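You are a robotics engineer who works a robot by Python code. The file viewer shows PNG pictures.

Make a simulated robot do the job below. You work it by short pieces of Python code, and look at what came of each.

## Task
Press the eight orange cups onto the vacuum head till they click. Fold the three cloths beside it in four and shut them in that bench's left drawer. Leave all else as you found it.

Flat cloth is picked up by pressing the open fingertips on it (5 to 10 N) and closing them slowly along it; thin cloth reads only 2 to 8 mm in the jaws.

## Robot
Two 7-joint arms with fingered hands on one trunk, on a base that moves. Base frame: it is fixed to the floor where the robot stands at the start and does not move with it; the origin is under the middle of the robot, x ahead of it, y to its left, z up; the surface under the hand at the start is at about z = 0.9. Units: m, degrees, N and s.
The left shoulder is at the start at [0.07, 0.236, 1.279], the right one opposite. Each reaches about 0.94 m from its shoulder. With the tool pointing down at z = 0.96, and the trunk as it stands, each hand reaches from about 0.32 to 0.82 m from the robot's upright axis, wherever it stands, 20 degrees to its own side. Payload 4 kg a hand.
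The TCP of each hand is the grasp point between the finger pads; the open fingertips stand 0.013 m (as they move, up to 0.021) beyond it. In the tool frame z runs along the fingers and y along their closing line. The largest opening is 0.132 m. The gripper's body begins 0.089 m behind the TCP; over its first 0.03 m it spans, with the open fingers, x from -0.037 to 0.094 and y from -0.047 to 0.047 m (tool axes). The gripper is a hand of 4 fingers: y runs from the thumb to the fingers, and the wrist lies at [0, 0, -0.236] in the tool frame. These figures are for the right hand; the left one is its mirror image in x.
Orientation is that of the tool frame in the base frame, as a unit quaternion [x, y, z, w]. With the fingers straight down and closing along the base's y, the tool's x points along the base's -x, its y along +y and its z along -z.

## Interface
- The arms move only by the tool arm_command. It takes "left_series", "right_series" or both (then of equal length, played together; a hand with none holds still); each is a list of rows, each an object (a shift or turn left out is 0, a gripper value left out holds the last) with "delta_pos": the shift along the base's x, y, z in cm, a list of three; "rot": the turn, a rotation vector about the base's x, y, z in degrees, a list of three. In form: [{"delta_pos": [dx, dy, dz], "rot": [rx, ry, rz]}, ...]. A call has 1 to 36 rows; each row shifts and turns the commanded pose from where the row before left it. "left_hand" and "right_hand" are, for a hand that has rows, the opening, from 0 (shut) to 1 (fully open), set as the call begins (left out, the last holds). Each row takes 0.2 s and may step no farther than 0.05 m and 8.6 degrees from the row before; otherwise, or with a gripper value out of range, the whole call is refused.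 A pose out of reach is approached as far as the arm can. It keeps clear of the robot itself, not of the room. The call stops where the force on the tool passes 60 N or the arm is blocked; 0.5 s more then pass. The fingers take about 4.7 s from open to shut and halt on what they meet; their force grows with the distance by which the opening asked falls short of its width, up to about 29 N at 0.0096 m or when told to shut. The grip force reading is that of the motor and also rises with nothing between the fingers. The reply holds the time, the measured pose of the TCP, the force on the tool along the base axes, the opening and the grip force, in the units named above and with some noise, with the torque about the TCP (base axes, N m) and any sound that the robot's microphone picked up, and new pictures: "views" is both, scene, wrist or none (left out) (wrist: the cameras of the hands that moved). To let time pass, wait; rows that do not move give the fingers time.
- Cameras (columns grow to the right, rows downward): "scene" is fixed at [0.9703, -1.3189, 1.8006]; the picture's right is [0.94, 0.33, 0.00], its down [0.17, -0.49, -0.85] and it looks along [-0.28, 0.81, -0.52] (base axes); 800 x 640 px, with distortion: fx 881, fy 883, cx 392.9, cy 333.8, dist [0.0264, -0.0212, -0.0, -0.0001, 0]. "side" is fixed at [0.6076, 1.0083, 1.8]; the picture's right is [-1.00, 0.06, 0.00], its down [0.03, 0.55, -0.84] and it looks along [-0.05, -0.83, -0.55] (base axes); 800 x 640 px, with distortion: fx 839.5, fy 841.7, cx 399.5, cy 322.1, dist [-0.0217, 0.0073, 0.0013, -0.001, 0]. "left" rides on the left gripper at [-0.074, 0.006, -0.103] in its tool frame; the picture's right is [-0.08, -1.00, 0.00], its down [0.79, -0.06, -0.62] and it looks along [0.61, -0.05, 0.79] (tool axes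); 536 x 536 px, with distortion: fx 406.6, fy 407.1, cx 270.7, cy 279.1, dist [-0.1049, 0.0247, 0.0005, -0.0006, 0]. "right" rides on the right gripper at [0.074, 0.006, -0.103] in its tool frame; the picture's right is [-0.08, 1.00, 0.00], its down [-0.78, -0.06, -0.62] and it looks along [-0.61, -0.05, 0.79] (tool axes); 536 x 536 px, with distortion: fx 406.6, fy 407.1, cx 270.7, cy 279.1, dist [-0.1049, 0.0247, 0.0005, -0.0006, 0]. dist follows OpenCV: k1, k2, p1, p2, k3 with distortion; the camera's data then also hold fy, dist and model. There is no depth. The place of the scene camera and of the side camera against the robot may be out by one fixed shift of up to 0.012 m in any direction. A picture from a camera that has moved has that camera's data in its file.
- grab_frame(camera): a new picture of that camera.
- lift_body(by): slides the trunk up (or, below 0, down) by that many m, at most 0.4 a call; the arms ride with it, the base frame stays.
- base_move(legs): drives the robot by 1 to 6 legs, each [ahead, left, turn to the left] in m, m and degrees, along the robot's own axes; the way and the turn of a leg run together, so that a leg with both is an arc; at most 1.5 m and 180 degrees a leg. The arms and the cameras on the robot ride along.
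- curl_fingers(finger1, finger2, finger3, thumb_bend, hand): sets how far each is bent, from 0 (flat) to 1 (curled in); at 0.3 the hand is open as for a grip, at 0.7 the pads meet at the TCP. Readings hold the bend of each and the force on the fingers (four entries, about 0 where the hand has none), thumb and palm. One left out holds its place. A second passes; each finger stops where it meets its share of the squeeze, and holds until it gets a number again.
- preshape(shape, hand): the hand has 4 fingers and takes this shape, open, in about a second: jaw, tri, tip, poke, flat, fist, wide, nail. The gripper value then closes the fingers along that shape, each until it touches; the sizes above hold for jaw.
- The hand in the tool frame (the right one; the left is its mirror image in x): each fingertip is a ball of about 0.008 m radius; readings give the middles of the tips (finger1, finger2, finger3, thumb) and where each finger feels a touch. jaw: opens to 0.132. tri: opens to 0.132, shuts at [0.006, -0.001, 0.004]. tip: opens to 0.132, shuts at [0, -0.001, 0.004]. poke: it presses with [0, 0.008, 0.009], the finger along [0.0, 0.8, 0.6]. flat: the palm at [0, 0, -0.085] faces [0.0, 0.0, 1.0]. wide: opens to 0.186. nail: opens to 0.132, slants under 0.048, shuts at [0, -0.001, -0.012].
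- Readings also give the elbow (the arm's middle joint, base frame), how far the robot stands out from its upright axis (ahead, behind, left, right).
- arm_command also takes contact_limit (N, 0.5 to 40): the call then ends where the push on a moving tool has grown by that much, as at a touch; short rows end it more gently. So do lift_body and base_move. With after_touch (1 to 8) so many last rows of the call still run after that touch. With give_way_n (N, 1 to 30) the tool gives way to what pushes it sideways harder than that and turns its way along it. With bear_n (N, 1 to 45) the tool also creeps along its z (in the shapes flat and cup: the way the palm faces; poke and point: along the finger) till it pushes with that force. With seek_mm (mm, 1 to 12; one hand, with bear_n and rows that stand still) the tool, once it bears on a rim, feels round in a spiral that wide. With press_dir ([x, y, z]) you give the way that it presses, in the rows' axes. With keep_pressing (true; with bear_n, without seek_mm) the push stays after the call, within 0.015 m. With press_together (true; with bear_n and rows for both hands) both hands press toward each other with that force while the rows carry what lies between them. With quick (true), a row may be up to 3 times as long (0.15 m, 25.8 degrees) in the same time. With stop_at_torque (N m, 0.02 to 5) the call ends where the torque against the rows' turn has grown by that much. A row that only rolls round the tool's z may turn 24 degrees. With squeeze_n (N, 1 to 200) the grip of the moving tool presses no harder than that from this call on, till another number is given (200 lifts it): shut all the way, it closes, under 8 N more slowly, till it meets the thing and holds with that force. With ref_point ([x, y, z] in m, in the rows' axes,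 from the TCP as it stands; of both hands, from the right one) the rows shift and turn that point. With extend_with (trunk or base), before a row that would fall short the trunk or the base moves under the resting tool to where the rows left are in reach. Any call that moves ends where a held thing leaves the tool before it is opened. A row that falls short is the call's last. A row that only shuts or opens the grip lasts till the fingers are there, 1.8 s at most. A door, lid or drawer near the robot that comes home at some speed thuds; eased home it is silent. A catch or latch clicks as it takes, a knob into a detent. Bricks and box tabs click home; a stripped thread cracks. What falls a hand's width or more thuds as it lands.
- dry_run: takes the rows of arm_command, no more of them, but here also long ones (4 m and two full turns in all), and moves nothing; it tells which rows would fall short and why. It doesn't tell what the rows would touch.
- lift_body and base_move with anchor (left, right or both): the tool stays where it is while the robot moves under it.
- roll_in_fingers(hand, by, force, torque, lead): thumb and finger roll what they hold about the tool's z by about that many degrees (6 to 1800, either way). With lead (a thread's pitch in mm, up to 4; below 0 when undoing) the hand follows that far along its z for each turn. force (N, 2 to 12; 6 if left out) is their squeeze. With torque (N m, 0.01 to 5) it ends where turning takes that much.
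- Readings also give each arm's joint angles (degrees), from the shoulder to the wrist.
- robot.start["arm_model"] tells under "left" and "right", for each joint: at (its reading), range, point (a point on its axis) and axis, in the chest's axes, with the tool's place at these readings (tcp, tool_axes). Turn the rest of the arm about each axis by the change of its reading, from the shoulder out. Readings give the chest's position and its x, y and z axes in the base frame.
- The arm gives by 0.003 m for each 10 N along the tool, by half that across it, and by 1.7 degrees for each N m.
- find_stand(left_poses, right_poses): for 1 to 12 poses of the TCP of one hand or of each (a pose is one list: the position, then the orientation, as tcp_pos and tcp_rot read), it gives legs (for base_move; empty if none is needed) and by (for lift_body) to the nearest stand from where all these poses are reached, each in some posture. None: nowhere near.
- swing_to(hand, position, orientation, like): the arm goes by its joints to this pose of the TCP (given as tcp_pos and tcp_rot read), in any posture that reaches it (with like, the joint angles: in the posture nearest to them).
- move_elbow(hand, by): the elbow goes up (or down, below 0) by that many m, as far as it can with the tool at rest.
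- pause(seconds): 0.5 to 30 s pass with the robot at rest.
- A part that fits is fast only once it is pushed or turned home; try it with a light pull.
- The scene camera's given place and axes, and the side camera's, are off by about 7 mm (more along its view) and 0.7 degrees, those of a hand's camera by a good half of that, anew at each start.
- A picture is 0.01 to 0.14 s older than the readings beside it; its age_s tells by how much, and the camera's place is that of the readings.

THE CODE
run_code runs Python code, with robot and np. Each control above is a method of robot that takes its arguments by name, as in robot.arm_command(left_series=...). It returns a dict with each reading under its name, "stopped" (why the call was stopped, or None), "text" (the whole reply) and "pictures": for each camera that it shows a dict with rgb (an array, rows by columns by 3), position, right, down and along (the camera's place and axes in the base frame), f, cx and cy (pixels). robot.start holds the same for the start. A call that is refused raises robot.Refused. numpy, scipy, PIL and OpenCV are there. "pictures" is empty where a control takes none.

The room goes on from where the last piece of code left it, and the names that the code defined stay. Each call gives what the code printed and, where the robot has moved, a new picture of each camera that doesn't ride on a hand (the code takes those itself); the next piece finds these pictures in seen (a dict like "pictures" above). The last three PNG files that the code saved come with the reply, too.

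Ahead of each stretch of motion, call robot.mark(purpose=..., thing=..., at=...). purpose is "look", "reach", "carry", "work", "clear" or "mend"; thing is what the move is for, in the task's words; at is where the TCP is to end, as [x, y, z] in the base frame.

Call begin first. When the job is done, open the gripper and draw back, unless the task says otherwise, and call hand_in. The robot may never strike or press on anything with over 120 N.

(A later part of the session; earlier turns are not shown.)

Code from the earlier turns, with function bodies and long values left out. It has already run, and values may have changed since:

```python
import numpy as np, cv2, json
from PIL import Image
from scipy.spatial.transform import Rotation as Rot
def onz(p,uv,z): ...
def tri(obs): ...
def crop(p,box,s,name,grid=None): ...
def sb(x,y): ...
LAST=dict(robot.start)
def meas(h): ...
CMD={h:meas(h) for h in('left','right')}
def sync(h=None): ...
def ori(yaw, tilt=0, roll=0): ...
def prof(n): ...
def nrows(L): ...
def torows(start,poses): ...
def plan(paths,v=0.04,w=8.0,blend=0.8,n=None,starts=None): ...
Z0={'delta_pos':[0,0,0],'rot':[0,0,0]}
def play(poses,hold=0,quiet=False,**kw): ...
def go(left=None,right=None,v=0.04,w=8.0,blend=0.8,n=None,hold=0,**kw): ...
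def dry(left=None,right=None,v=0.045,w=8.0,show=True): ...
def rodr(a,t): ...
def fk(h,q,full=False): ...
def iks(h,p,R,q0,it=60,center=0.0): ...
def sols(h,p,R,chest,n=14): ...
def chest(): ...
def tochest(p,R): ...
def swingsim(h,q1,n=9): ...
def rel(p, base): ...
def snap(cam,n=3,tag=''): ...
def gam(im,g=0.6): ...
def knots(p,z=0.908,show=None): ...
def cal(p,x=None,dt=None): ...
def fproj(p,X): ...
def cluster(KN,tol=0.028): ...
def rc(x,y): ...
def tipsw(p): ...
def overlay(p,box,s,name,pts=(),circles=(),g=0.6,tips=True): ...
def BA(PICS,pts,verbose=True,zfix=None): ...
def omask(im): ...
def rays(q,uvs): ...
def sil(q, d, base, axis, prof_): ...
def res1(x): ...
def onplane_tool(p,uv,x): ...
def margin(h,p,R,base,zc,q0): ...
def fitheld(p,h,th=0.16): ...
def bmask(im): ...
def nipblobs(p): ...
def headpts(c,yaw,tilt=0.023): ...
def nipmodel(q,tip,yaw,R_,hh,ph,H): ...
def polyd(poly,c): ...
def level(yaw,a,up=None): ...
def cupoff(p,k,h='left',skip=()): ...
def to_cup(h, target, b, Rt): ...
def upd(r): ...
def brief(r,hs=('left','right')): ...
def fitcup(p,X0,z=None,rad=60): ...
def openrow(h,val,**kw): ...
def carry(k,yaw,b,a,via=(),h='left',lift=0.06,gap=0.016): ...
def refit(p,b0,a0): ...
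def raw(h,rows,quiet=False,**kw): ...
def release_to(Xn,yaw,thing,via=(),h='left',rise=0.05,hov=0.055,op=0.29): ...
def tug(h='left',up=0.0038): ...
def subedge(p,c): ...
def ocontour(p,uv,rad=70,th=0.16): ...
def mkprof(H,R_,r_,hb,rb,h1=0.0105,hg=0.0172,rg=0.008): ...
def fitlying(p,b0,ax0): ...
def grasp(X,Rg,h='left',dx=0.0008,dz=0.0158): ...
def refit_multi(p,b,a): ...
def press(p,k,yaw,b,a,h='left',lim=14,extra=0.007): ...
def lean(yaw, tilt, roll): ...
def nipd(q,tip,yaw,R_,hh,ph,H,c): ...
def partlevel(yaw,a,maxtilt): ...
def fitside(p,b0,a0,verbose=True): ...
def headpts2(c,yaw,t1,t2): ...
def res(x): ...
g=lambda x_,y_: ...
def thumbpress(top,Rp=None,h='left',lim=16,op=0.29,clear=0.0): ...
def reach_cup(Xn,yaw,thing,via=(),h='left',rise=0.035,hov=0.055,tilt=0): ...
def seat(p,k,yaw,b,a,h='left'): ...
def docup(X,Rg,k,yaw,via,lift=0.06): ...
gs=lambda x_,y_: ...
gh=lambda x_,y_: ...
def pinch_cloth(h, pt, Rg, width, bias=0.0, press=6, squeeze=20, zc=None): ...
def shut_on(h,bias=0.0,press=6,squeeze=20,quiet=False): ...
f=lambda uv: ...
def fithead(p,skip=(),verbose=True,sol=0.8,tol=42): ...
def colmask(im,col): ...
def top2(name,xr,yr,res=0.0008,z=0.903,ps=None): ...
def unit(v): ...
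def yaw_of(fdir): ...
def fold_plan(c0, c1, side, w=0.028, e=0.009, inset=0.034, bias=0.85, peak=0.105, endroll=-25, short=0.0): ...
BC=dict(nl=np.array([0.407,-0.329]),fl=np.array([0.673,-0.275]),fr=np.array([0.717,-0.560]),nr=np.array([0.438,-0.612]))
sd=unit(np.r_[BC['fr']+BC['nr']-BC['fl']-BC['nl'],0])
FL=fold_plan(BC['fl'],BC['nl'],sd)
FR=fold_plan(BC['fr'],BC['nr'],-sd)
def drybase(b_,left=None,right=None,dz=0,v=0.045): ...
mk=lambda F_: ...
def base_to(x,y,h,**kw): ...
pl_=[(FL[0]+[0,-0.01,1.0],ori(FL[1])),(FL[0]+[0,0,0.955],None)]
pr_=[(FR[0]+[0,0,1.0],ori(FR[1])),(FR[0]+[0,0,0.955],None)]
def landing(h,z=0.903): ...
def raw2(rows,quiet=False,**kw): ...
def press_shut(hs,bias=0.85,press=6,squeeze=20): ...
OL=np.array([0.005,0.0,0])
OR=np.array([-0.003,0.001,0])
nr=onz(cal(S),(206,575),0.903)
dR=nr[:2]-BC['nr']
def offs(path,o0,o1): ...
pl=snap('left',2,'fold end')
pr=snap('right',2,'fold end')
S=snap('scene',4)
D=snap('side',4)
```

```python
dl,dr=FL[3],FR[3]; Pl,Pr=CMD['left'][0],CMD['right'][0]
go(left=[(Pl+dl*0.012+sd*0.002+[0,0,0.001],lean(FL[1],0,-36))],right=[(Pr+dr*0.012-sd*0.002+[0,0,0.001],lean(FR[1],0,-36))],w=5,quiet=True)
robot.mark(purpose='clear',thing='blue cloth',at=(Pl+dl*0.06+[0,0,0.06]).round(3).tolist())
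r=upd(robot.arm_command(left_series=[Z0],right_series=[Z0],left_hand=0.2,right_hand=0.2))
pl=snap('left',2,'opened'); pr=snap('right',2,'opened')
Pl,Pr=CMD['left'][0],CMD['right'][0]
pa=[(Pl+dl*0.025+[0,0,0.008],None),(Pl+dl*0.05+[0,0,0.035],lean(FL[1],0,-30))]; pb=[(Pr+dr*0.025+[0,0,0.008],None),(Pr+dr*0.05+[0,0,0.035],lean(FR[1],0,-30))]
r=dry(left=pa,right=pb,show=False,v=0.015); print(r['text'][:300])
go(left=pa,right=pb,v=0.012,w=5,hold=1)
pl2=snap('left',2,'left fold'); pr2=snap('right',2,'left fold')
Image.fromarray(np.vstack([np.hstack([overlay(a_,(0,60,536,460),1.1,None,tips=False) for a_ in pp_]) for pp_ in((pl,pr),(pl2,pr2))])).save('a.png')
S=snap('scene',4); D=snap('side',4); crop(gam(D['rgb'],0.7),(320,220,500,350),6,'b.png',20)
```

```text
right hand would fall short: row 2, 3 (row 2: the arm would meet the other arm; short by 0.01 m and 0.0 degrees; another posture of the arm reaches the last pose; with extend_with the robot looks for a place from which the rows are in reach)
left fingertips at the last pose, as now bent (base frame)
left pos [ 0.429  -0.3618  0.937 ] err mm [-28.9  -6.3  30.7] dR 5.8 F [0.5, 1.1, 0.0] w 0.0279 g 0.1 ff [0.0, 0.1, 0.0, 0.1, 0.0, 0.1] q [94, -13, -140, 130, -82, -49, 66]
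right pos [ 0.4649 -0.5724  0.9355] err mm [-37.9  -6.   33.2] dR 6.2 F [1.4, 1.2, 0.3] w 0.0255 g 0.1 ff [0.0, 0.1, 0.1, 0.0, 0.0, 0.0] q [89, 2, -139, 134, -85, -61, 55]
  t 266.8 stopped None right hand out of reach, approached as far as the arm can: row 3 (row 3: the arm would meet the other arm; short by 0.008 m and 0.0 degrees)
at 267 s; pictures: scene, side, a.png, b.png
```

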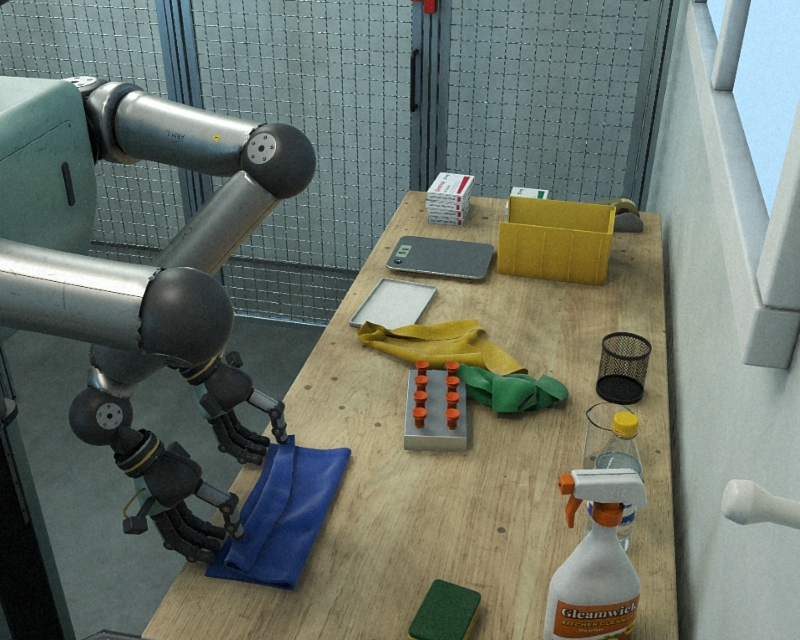

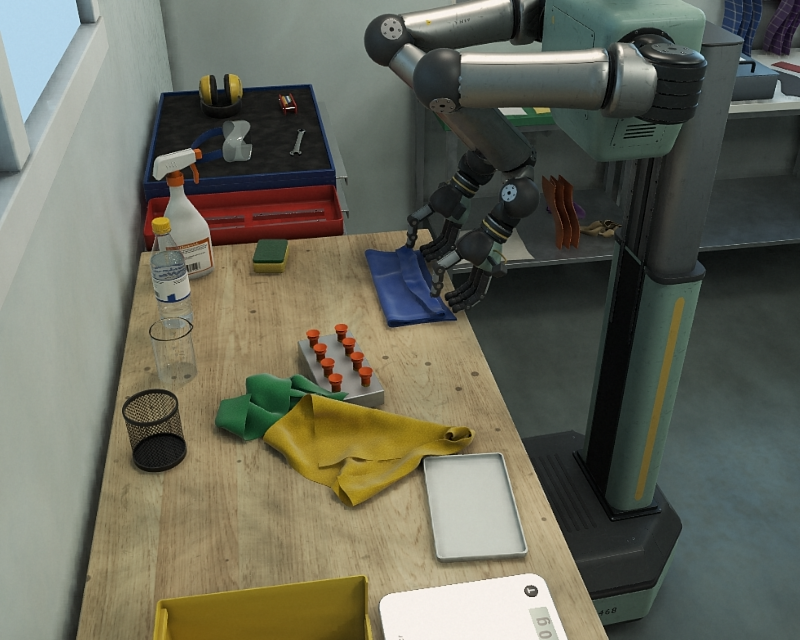

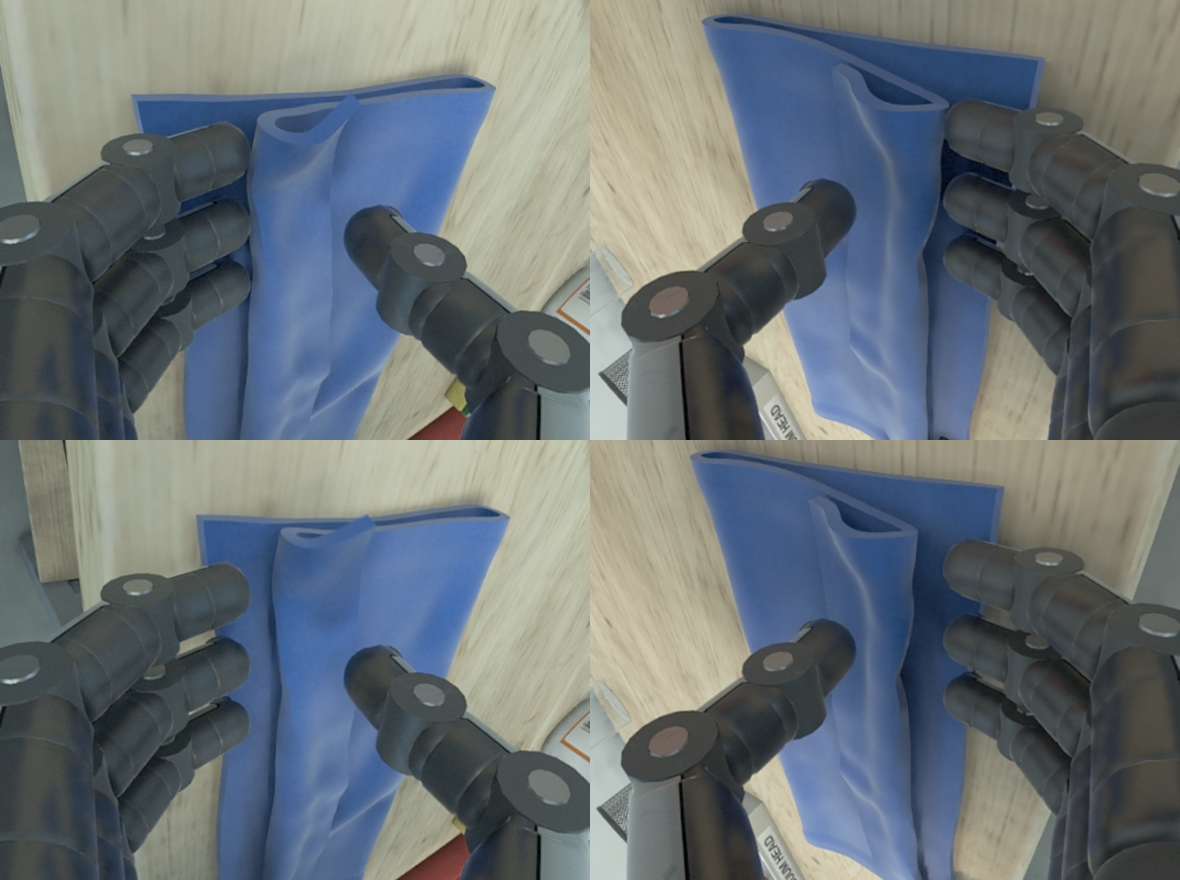

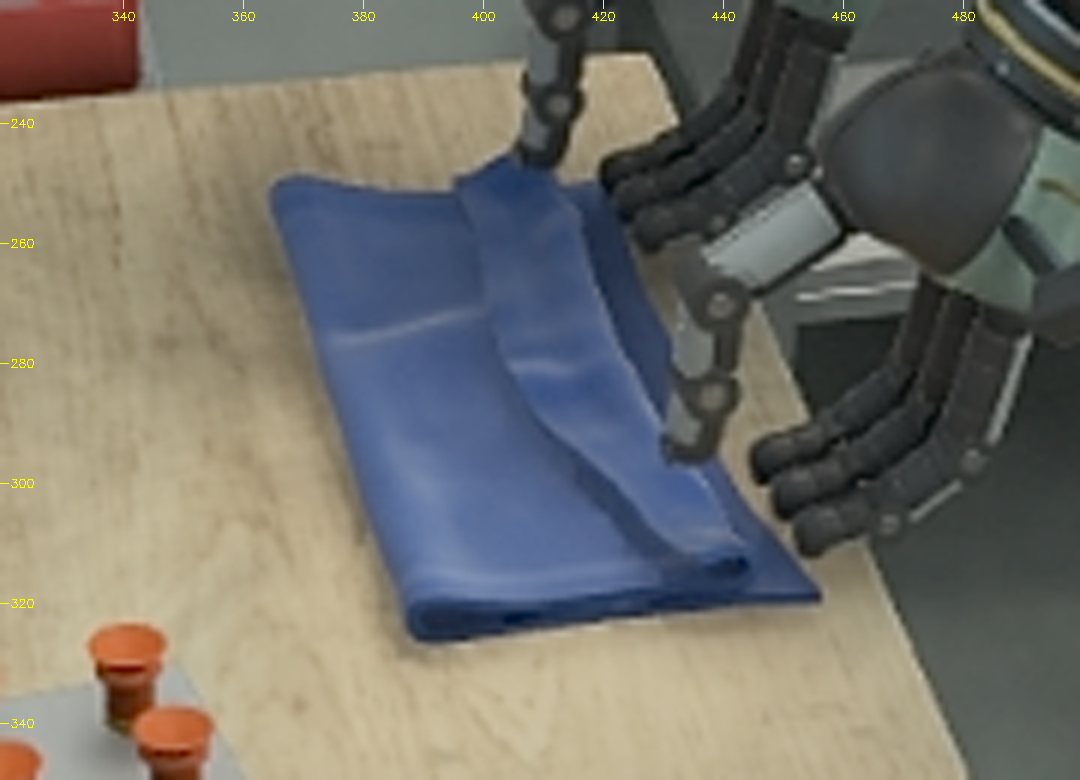

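```python
sync()
```

```text
at 267 s; pictures: none, as the robot has not moved
```

```python
S=snap('scene',4);D=snap('side',4);Lp=snap('left');Rp=snap('right')
Image.fromarray(np.hstack([S['rgb'],D['rgb']])).save('a.png')
Image.fromarray(np.hstack([gam(Lp['rgb'],0.7),gam(Rp['rgb'],0.7)])).save('b.png')
top2('c.png',(0.3,1.0),(-0.72,0.45),res=0.0013)
print(LAST['text'] if 'text' in LAST else LAST.keys())
```

```text
taken
at 267 s; pictures: a.png, b.png, c.png
```

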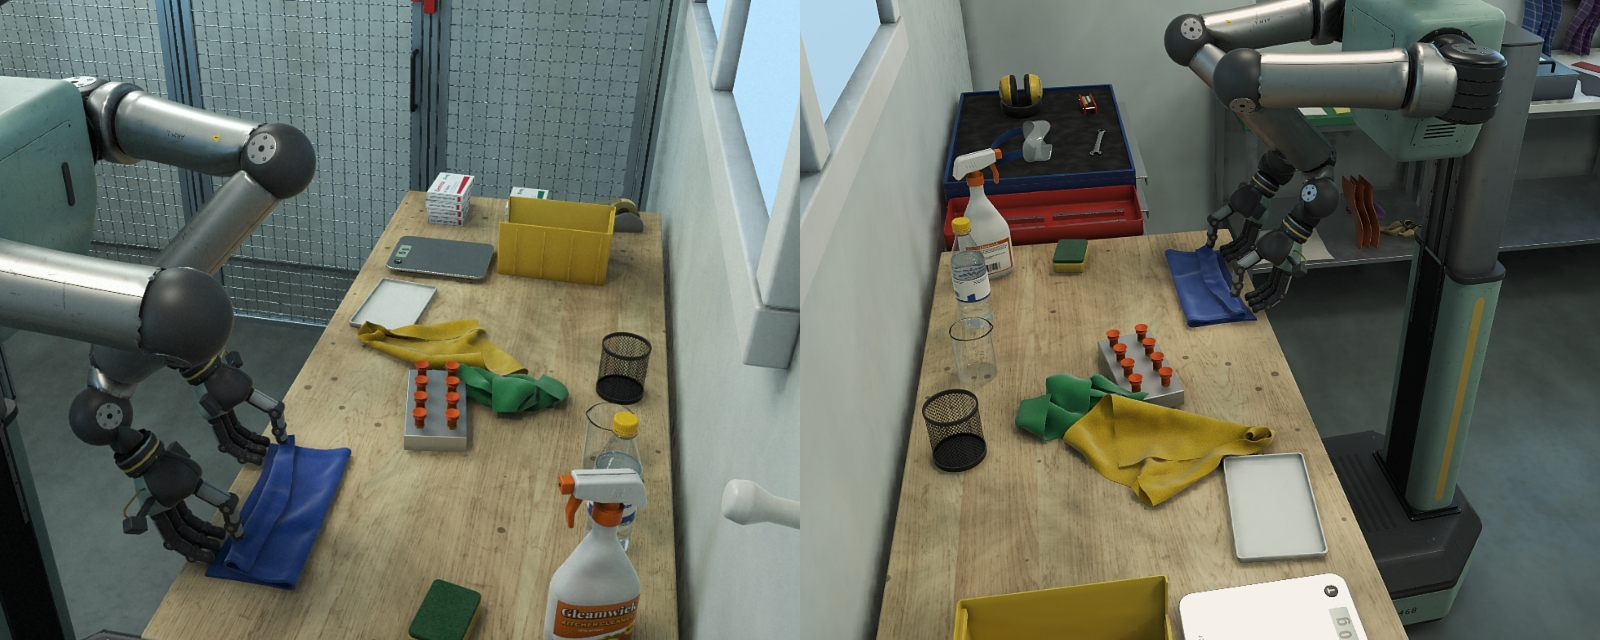

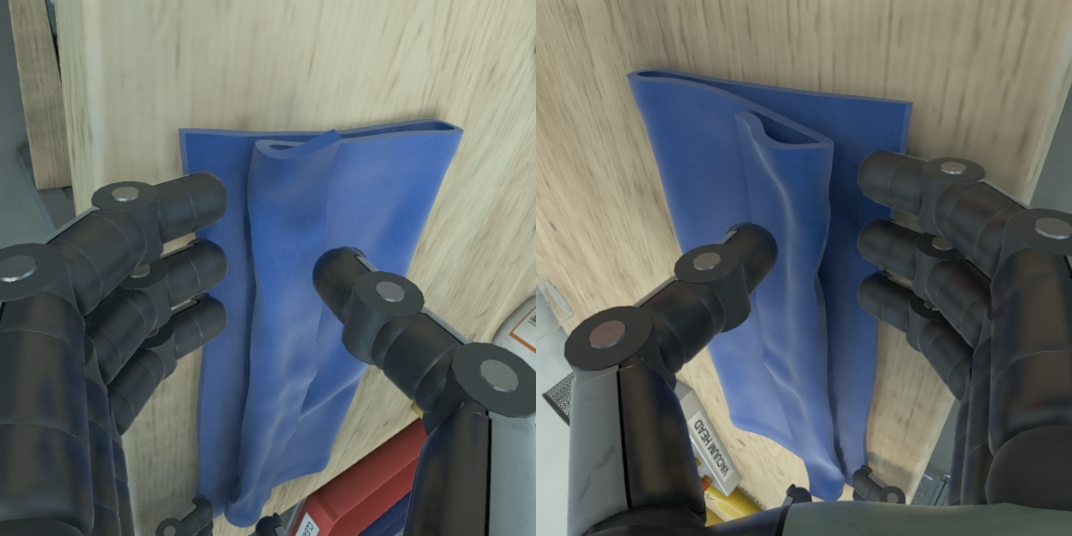

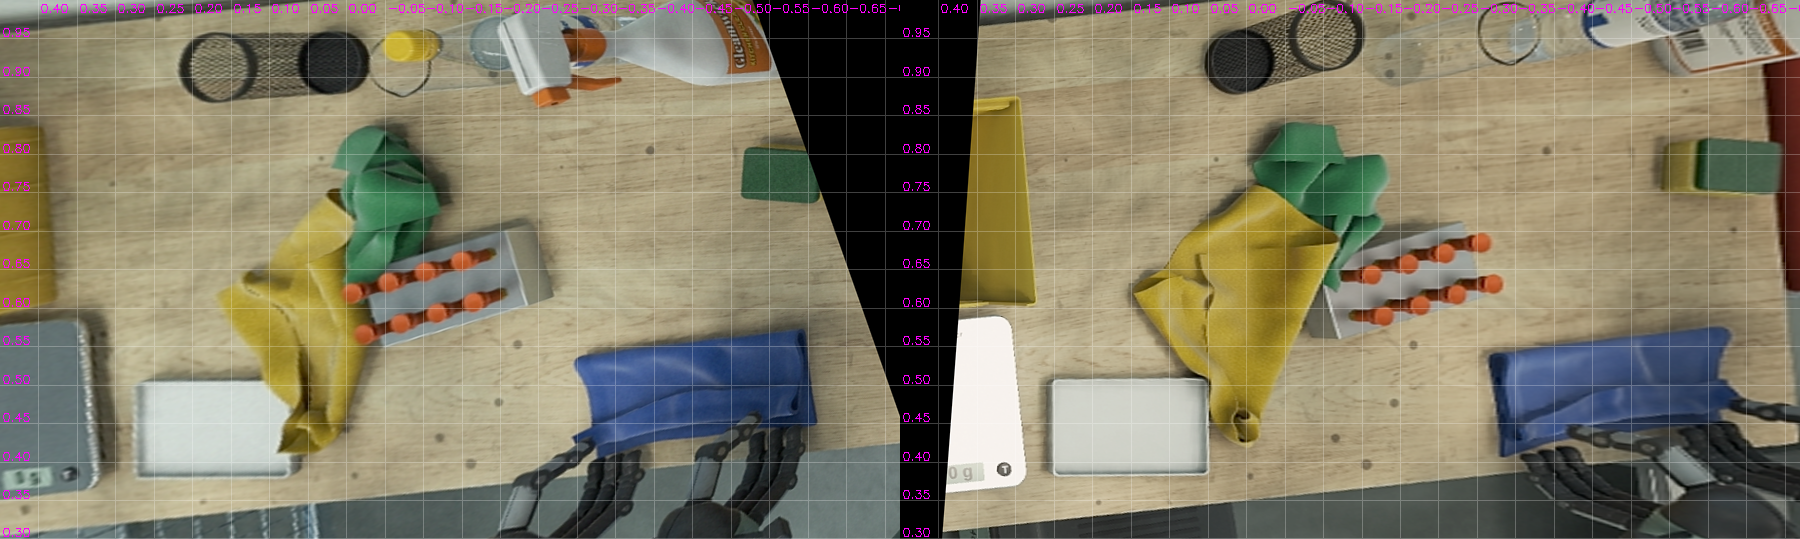

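```python
a=overlay(Lp,(160,90,480,330),3,None,g=0.7); b=overlay(Rp,(80,50,400,290),3,None,g=0.7)
Image.fromarray(np.hstack([a,b])).save('a.png')
a=crop(gam(S['rgb'],0.7),(190,410,370,600),5,'b.png',20); b=crop(gam(D['rgb'],0.7),(345,225,500,340),6,'c.png',20)
for h in ('left','right'):
    P_,R_=meas(h); print(h,P_.round(4),(P_+R_.apply(np.array(LAST[h+'_fingertips']))).round(4), LAST[h+'_elbow'] if h+'_elbow' in LAST else '')
print(LAST.keys())
print(cal(Lp)['position'],cal(Rp)['position'])
```

```text
left [ 0.429  -0.3618  0.937 ] [[ 0.4097 -0.3427  0.9203]
 [ 0.415  -0.3644  0.9203]
 [ 0.4196 -0.3871  0.9203]
 [ 0.4493 -0.3576  0.9489]] [0.4451, -0.308, 1.377]
right [ 0.4649 -0.5724  0.9355] [[ 0.4558 -0.5977  0.9183]
 [ 0.4509 -0.5752  0.9184]
 [ 0.4481 -0.5518  0.9195]
 [ 0.4858 -0.5683  0.9458]] [0.512, -0.6679, 1.3491]
dict_keys(['stopped', 'text', 't', 'left_tcp_pos', 'left_tcp_rot', 'left_ft_force', 'left_moment', 'left_width', 'left_grip_force', 'left_shape', 'left_bend', 'left_finger forces', 'left_fingertips', 'left_joint angles', 'left_elbow', 'right_tcp_pos', 'right_tcp_rot', 'right_ft_force', 'right_moment', 'right_width', 'right_grip_force', 'right_shape', 'right_bend', 'right_finger forces', 'right_fingertips', 'right_joint angles', 'right_elbow', 'trunk travel left (down, up)', 'robot x, y, heading', 'stands out', 'chest position', 'chest axes', 'pictures', 'arm_model', 'taken', "left joints allow a turn about the tool's z of", 'a touch in row 5; it went on from row 9', 'left_mean force', 'left_touch', 'right_mean force', 'heard'])
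[ 0.35262487 -0.29838371  1.01680758] [ 0.41179323 -0.65858652  1.02184201]
at 267 s; pictures: a.png, b.png, c.png
```

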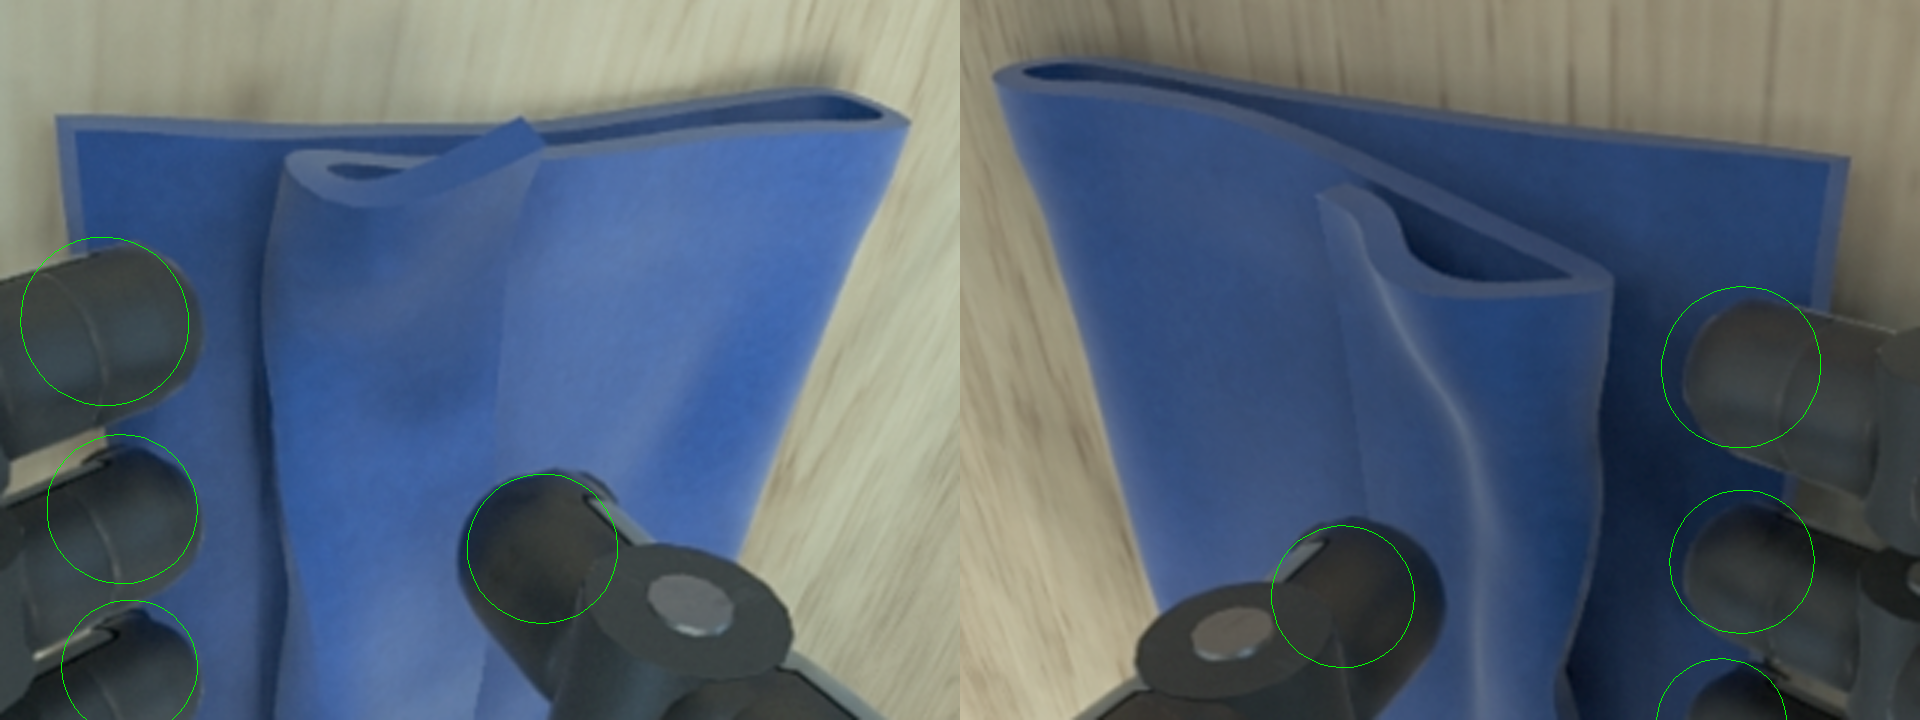

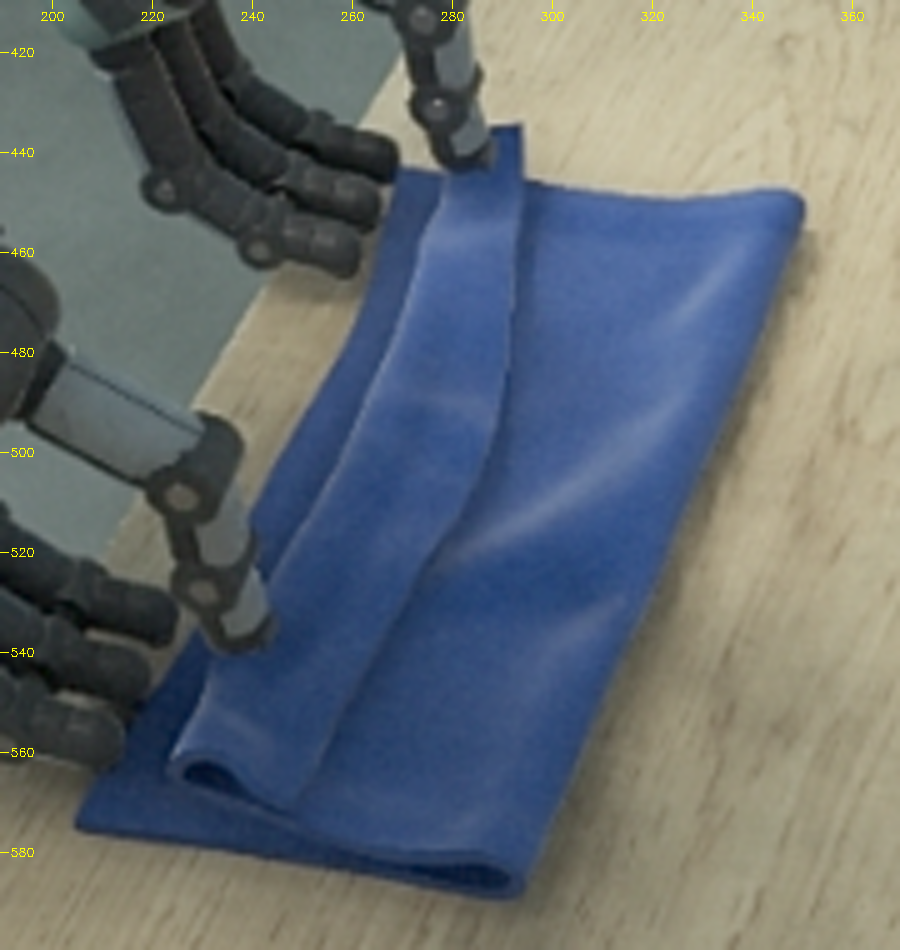

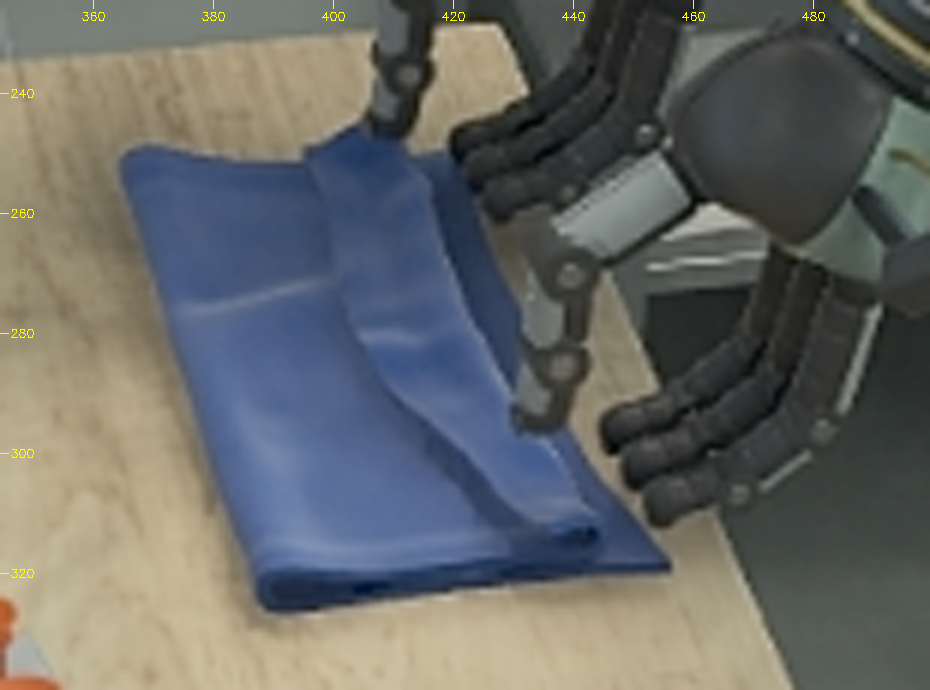

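```python
qS,qD,qL,qR=cal(S),cal(D),cal(Lp),cal(Rp)
fL=lambda x,y:(160+(x+.5)/3-.5,90+(y+.5)/3-.5); fR=lambda x,y:(80+(x-960+.5)/3-.5,50+(y+.5)/3-.5)
fS=lambda x,y:(190+(x+.5)/5-.5,410+(y+.5)/5-.5); fD=lambda x,y:(345+(x+.5)/6-.5,225+(y+.5)/6-.5)
print('hem L corner',tri([(qL,fL(532,132)),(qS,fS(521,126))]))
print('hem R corner',tri([(qR,fR(1332,192)),(qS,fS(292,806)),(qD,fD(306,149))]))
print('nl',tri([(qL,fL(65,122)),(qS,fS(399,171)),(qD,fD(670,567))]))
print('nr',tri([(qR,fR(1840,163)),(qS,fS(76,826))]))
print('crest L',tri([(qL,fL(288,162)),(qD,fD(598,535))]))
print('crest R',tri([(qR,fR(1610,280)),(qS,fS(168,768))]))
print('fold L',tri([(qL,fL(905,120)),(qD,fD(258,590)),(qS,fS(803,203))]))
print('fold R',tri([(qR,fR(996,75)),(qS,fS(526,885)),(qD,fD(121,160))]))
# free edge curve: scene rays against side curve
Sc=[(521,126),(520,200),(514,300),(508,370),(497,430),(478,480),(455,525),(420,570),(385,635),(345,705),(315,765),(292,806)]
Dc=np.array([fD(*p) for p in [(306,149),(318,200),(330,250),(340,290),(355,340),(385,385),(415,410),(450,440),(475,475),(505,497)]])
from scipy.interpolate import interp1d
t=np.linspace(0,1,400); Dd=interp1d(np.linspace(0,1,len(Dc)),Dc,axis=0)(t)
for p in Sc:
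    zs=np.arange(0.9,0.95,0.0005); X=np.array([onz(qS,fS(*p),z) for z in zs]); uv=fproj(qD,X)
    d=np.linalg.norm(uv[:,None]-Dd[None],axis=2).min(1); k=d.argmin(); print(X[k].round(4),d[k].round(2))
```

```text
hem L corner (array([ 0.44898288, -0.32063348,  0.92827859]), [0.0023, 0.0023])
hem R corner (array([ 0.5093187 , -0.59815068,  0.91788902]), [0.0025, 0.0008, 0.0024])
nl (array([ 0.4081139 , -0.32898344,  0.90518814]), [0.0026, 0.0021, 0.0008])
nr (array([ 0.45379169, -0.61667848,  0.91001735]), [0.0005, 0.0005])
crest L (array([ 0.43036915, -0.32785561,  0.91807799]), [0.0013, 0.0013])
crest R (array([ 0.47248275, -0.59992449,  0.91955846]), [0.002, 0.002])
fold L (array([ 0.54225523, -0.31296908,  0.91630052]), [0.0036, 0.0025, 0.0021])
fold R (array([ 0.57720986, -0.59816371,  0.91574784]), [0.0024, 0.0014, 0.0024])
[ 0.453  -0.3323  0.936 ] 4.57
[ 0.4599 -0.3499  0.9215] 0.1
[ 0.479  -0.3948  0.922 ] 0.08
[ 0.489  -0.4209  0.9185] 0.04
[ 0.4976 -0.4465  0.919 ] 0.02
[ 0.4984 -0.4619  0.913 ] 0.06
[ 0.4944 -0.4707  0.902 ] 0.02
[ 0.5051 -0.5118  0.9245] 0.06
[ 0.5055 -0.5348  0.921 ] 0.03
[ 0.5066 -0.5614  0.92  ] 0.01
[ 0.5062 -0.5791  0.9145] 0.06
[ 0.507  -0.5939  0.914 ] 0.02
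at 267 s; pictures: none, as the robot has not moved
```

```python
u=unit(np.array([-0.988,-0.155,0])); yw=yaw_of(u); Rc=lean(yw,0,10)
W=0.065; th_tool=np.array([0,-(W/2+0.010),0.004])
tcp_for=lambda X,R=Rc:np.array(X)-R.apply(th_tool)
st={'left':np.array([0.493,-0.380,0.9178]),'right':np.array([0.525,-0.556,0.9178])}
PA={h:[(tcp_for(st[h]+[-0.012,0,0.032]),lean(yw,0,-5)),(tcp_for(st[h]+[0,0,0.012]),Rc),(tcp_for(st[h]),Rc)] for h in st}
PB={h:[(tcp_for(st[h]+u*0.078),Rc)] for h in st}
for h in st: print(h,[p.round(3) for p,R in PA[h]+PB[h]])
r=dry(left=PA['left']+PB['left'],right=PA['right']+PB['right'],v=0.03)
```

```text
left [array([ 0.44 , -0.386,  0.961]), array([ 0.452, -0.386,  0.941]), array([ 0.452, -0.386,  0.929]), array([ 0.375, -0.398,  0.929])]
right [array([ 0.472, -0.562,  0.961]), array([ 0.484, -0.562,  0.941]), array([ 0.484, -0.562,  0.929]), array([ 0.407, -0.574,  0.929])]
DRY: every row is in reach
left fingertips at the last pose, as now bent (base frame): [[0.349, -0.379, 0.928], [0.354, -0.401, 0.928], [0.357, -0.424, 0.928], [0.397, -0.395, 0.922]]
right fingertips at the last pose, as now bent (base frame): [[0.389, -0.601, 0.927], [0.386, -0.578, 0.928], [0.382, -0.555, 0.928], [0.429, -0.571, 0.921]]
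at 267 s; pictures: scene, side
```

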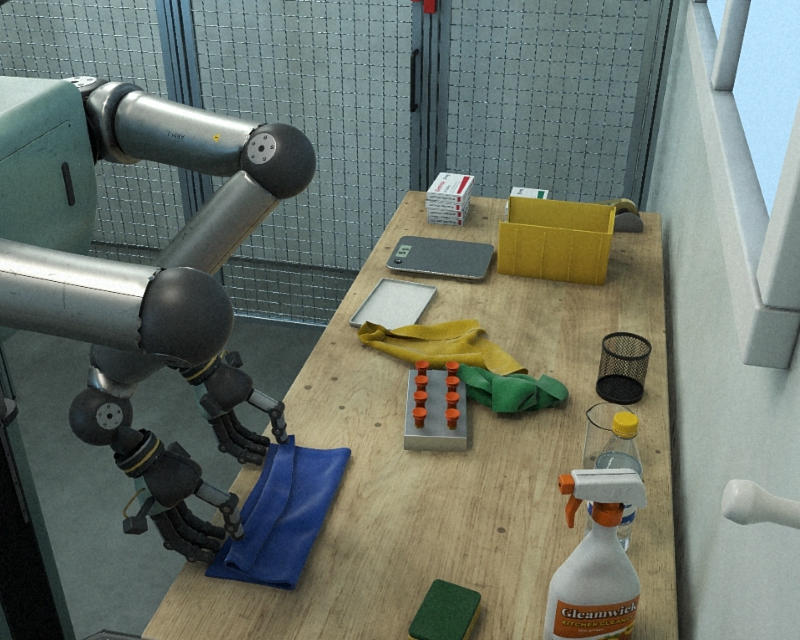

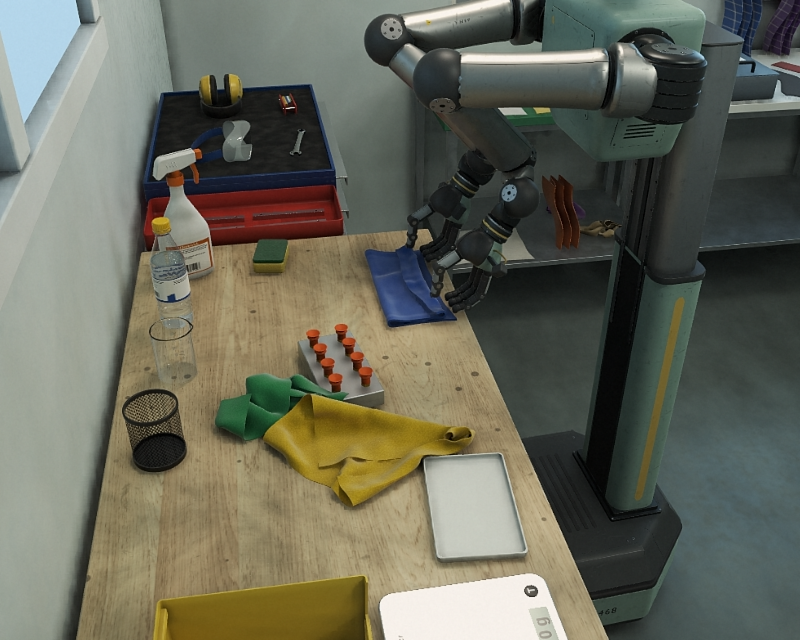

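```python
robot.mark(purpose='mend',thing='turned-back hem of the blue cloth',at=[0.452,-0.386,0.94])
r=go(left=PA['left'][:2],right=PA['right'][:2],v=0.03,left_hand=W/0.132,right_hand=W/0.132)
for h in ('left','right'):
    P_,R_=meas(h); print(h,LAST[h+'_fingertips'],(P_+R_.apply(np.array(LAST[h+'_fingertips']))).round(4))
Lp=snap('left');Rp=snap('right')
a=overlay(Lp,(0,0,536,536),1.7,None,g=0.7,pts=landing('left',0.91)); b=overlay(Rp,(0,0,536,536),1.7,None,g=0.7,pts=landing('right',0.91))
Image.fromarray(np.hstack([a,b])).save('a.png')
```

```text
left pos [ 0.4527 -0.3865  0.9409] err mm [-0.4  0.1  0.2] dR 0.1 F [0.2, 0.1, 0.0] w 0.0639 g 0.1 ff [0.0, 0.0, 0.0, 0.0, 0.1, 0.0] q [99, 13, -126, 107, -54, 9, 1]
right pos [ 0.4844 -0.5627  0.9405] err mm [-0.1  0.3  0.6] dR 0.2 F [-0.5, 0.1, -0.1] w 0.0642 g 0.1 ff [0.0, 0.0, 0.0, 0.1, 0.0, 0.0] q [95, 26, -121, 110, -62, 5, -9]
  t 269.7 stopped None 
left [[-0.0234, 0.04, 0.0047], [0.0003, 0.0398, 0.0047], [0.0234, 0.0399, 0.005], [0.0004, -0.0418, 0.0024]] [[ 0.4094 -0.3696  0.9431]
 [ 0.4132 -0.393   0.9431]
 [ 0.4166 -0.4158  0.9429]
 [ 0.493  -0.3806  0.9313]]
right [[0.0234, 0.0405, 0.0051], [0.0005, 0.0391, 0.0055], [-0.0223, 0.0398, 0.0045], [-0.0003, -0.042, 0.0046]] [[ 0.4477 -0.5921  0.9425]
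 [ 0.4455 -0.5693  0.9419]
 [ 0.4415 -0.5468  0.9431]
 [ 0.5244 -0.5561  0.9286]]
at 270 s; pictures: scene, side, a.png
```

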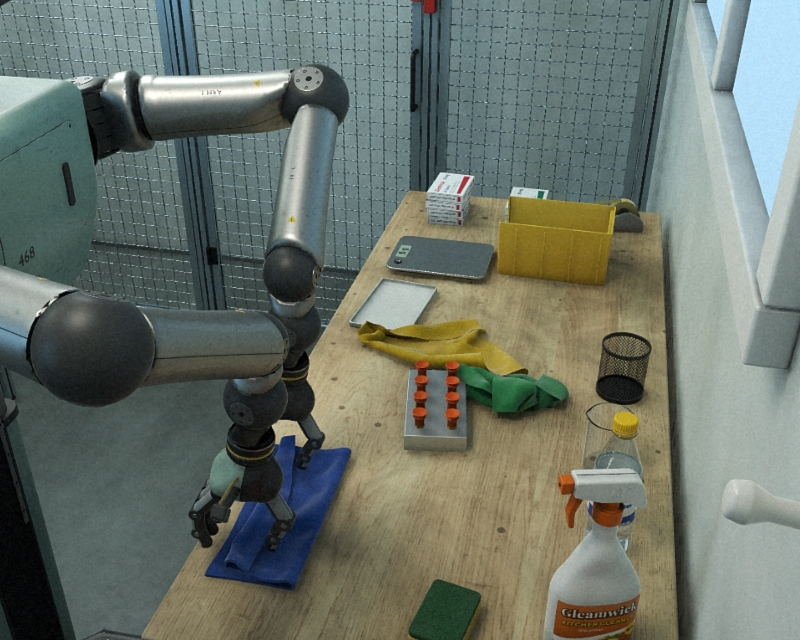

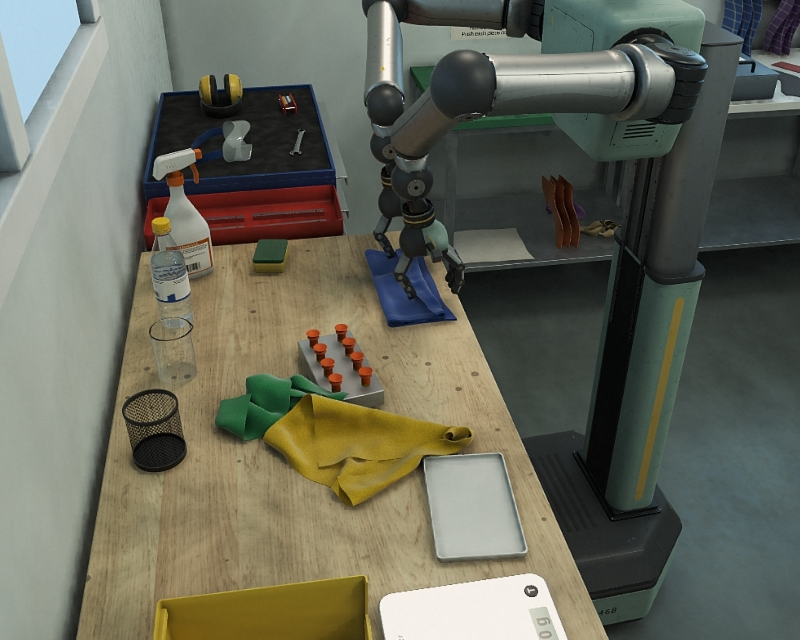

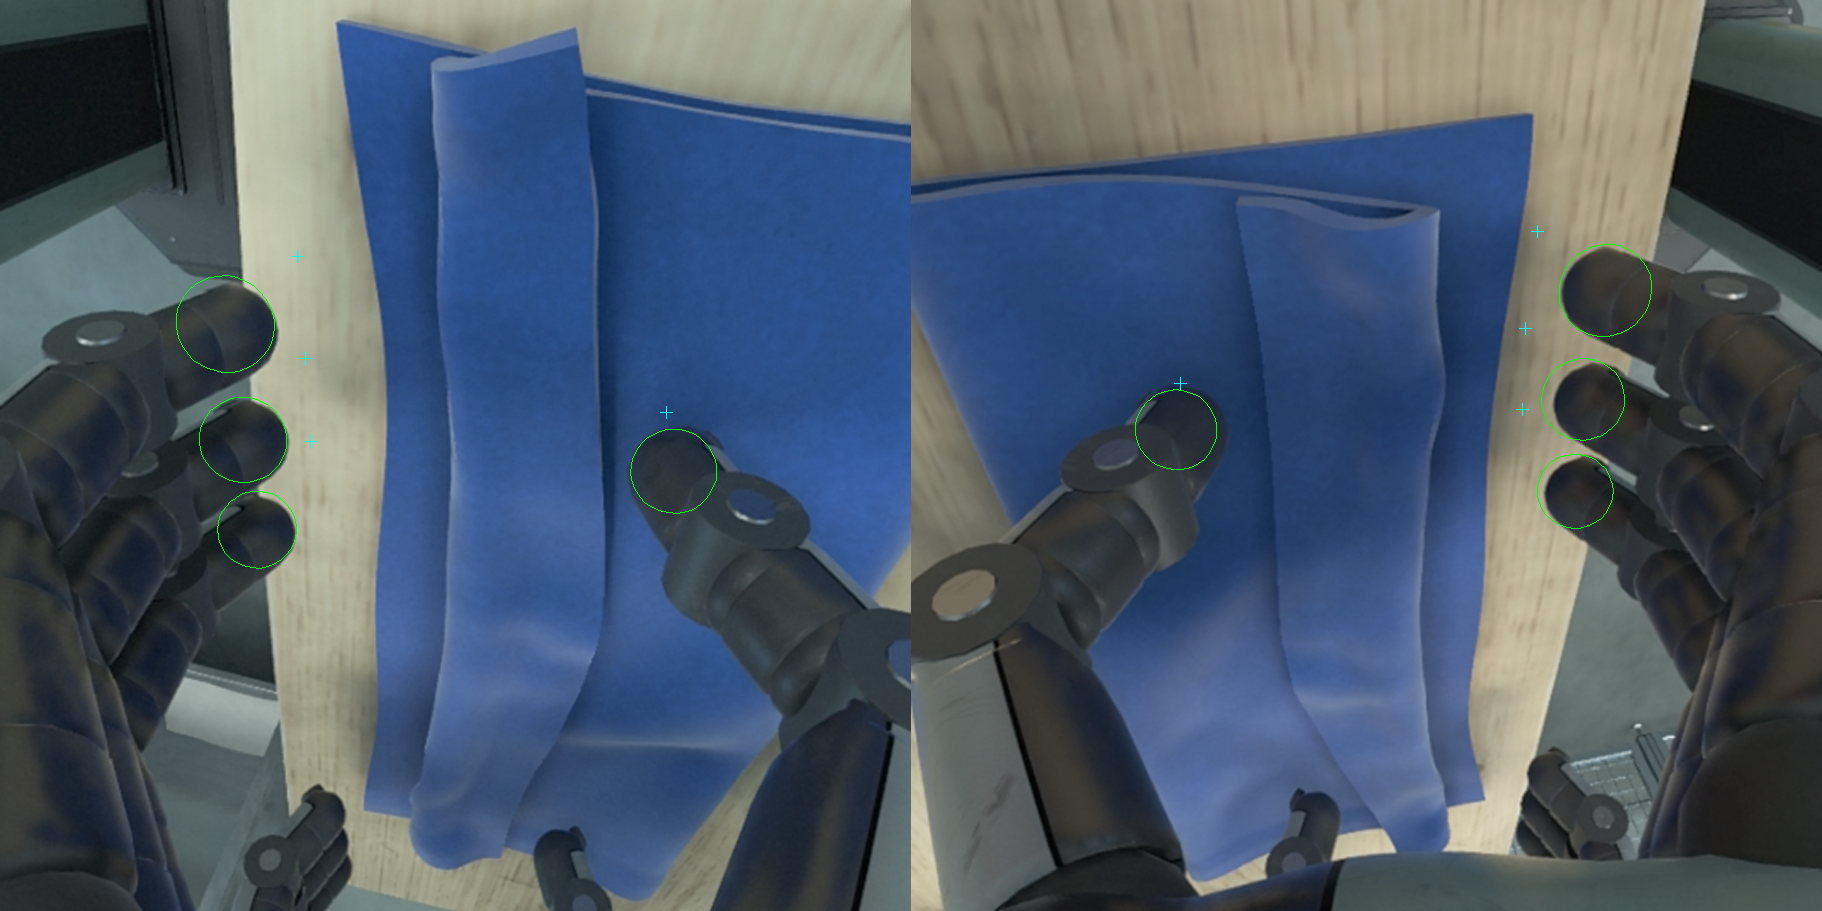

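```python
dn={'left':0.0128,'right':0.0102}
P={h:[(CMD[h][0]-[0,0,dn[h]],None),(CMD[h][0]-[0,0,dn[h]]+u*0.042,None)] for h in dn}
r=go(left=P['left'],right=P['right'],v=0.009,blend=0.4)
Lp=snap('left');Rp=snap('right')
a=overlay(Lp,(0,0,536,536),1.7,None,g=0.7); b=overlay(Rp,(0,0,536,536),1.7,None,g=0.7)
Image.fromarray(np.hstack([a,b])).save('a.png')
```

```text
left pos [ 0.4109 -0.3926  0.928 ] err mm [-0.1 -0.3  0.3] dR 0.2 F [0.7, 0.3, 0.7] w 0.0651 g 0.0 ff [0.0, 0.1, 0.1, 0.1, 0.0, 0.1] q [97, 13, -126, 113, -54, 3, 6]
right pos [ 0.4432 -0.5696  0.9302] err mm [-0.4  0.7  0.7] dR 0.2 F [0.1, 0.2, 0.3] w 0.0645 g 0.0 ff [0.0, 0.1, 0.0, 0.1, 0.0, 0.1] q [94, 26, -122, 116, -61, 0, -4]
  t 271.6 stopped None
at 272 s; pictures: scene, side, a.png
```

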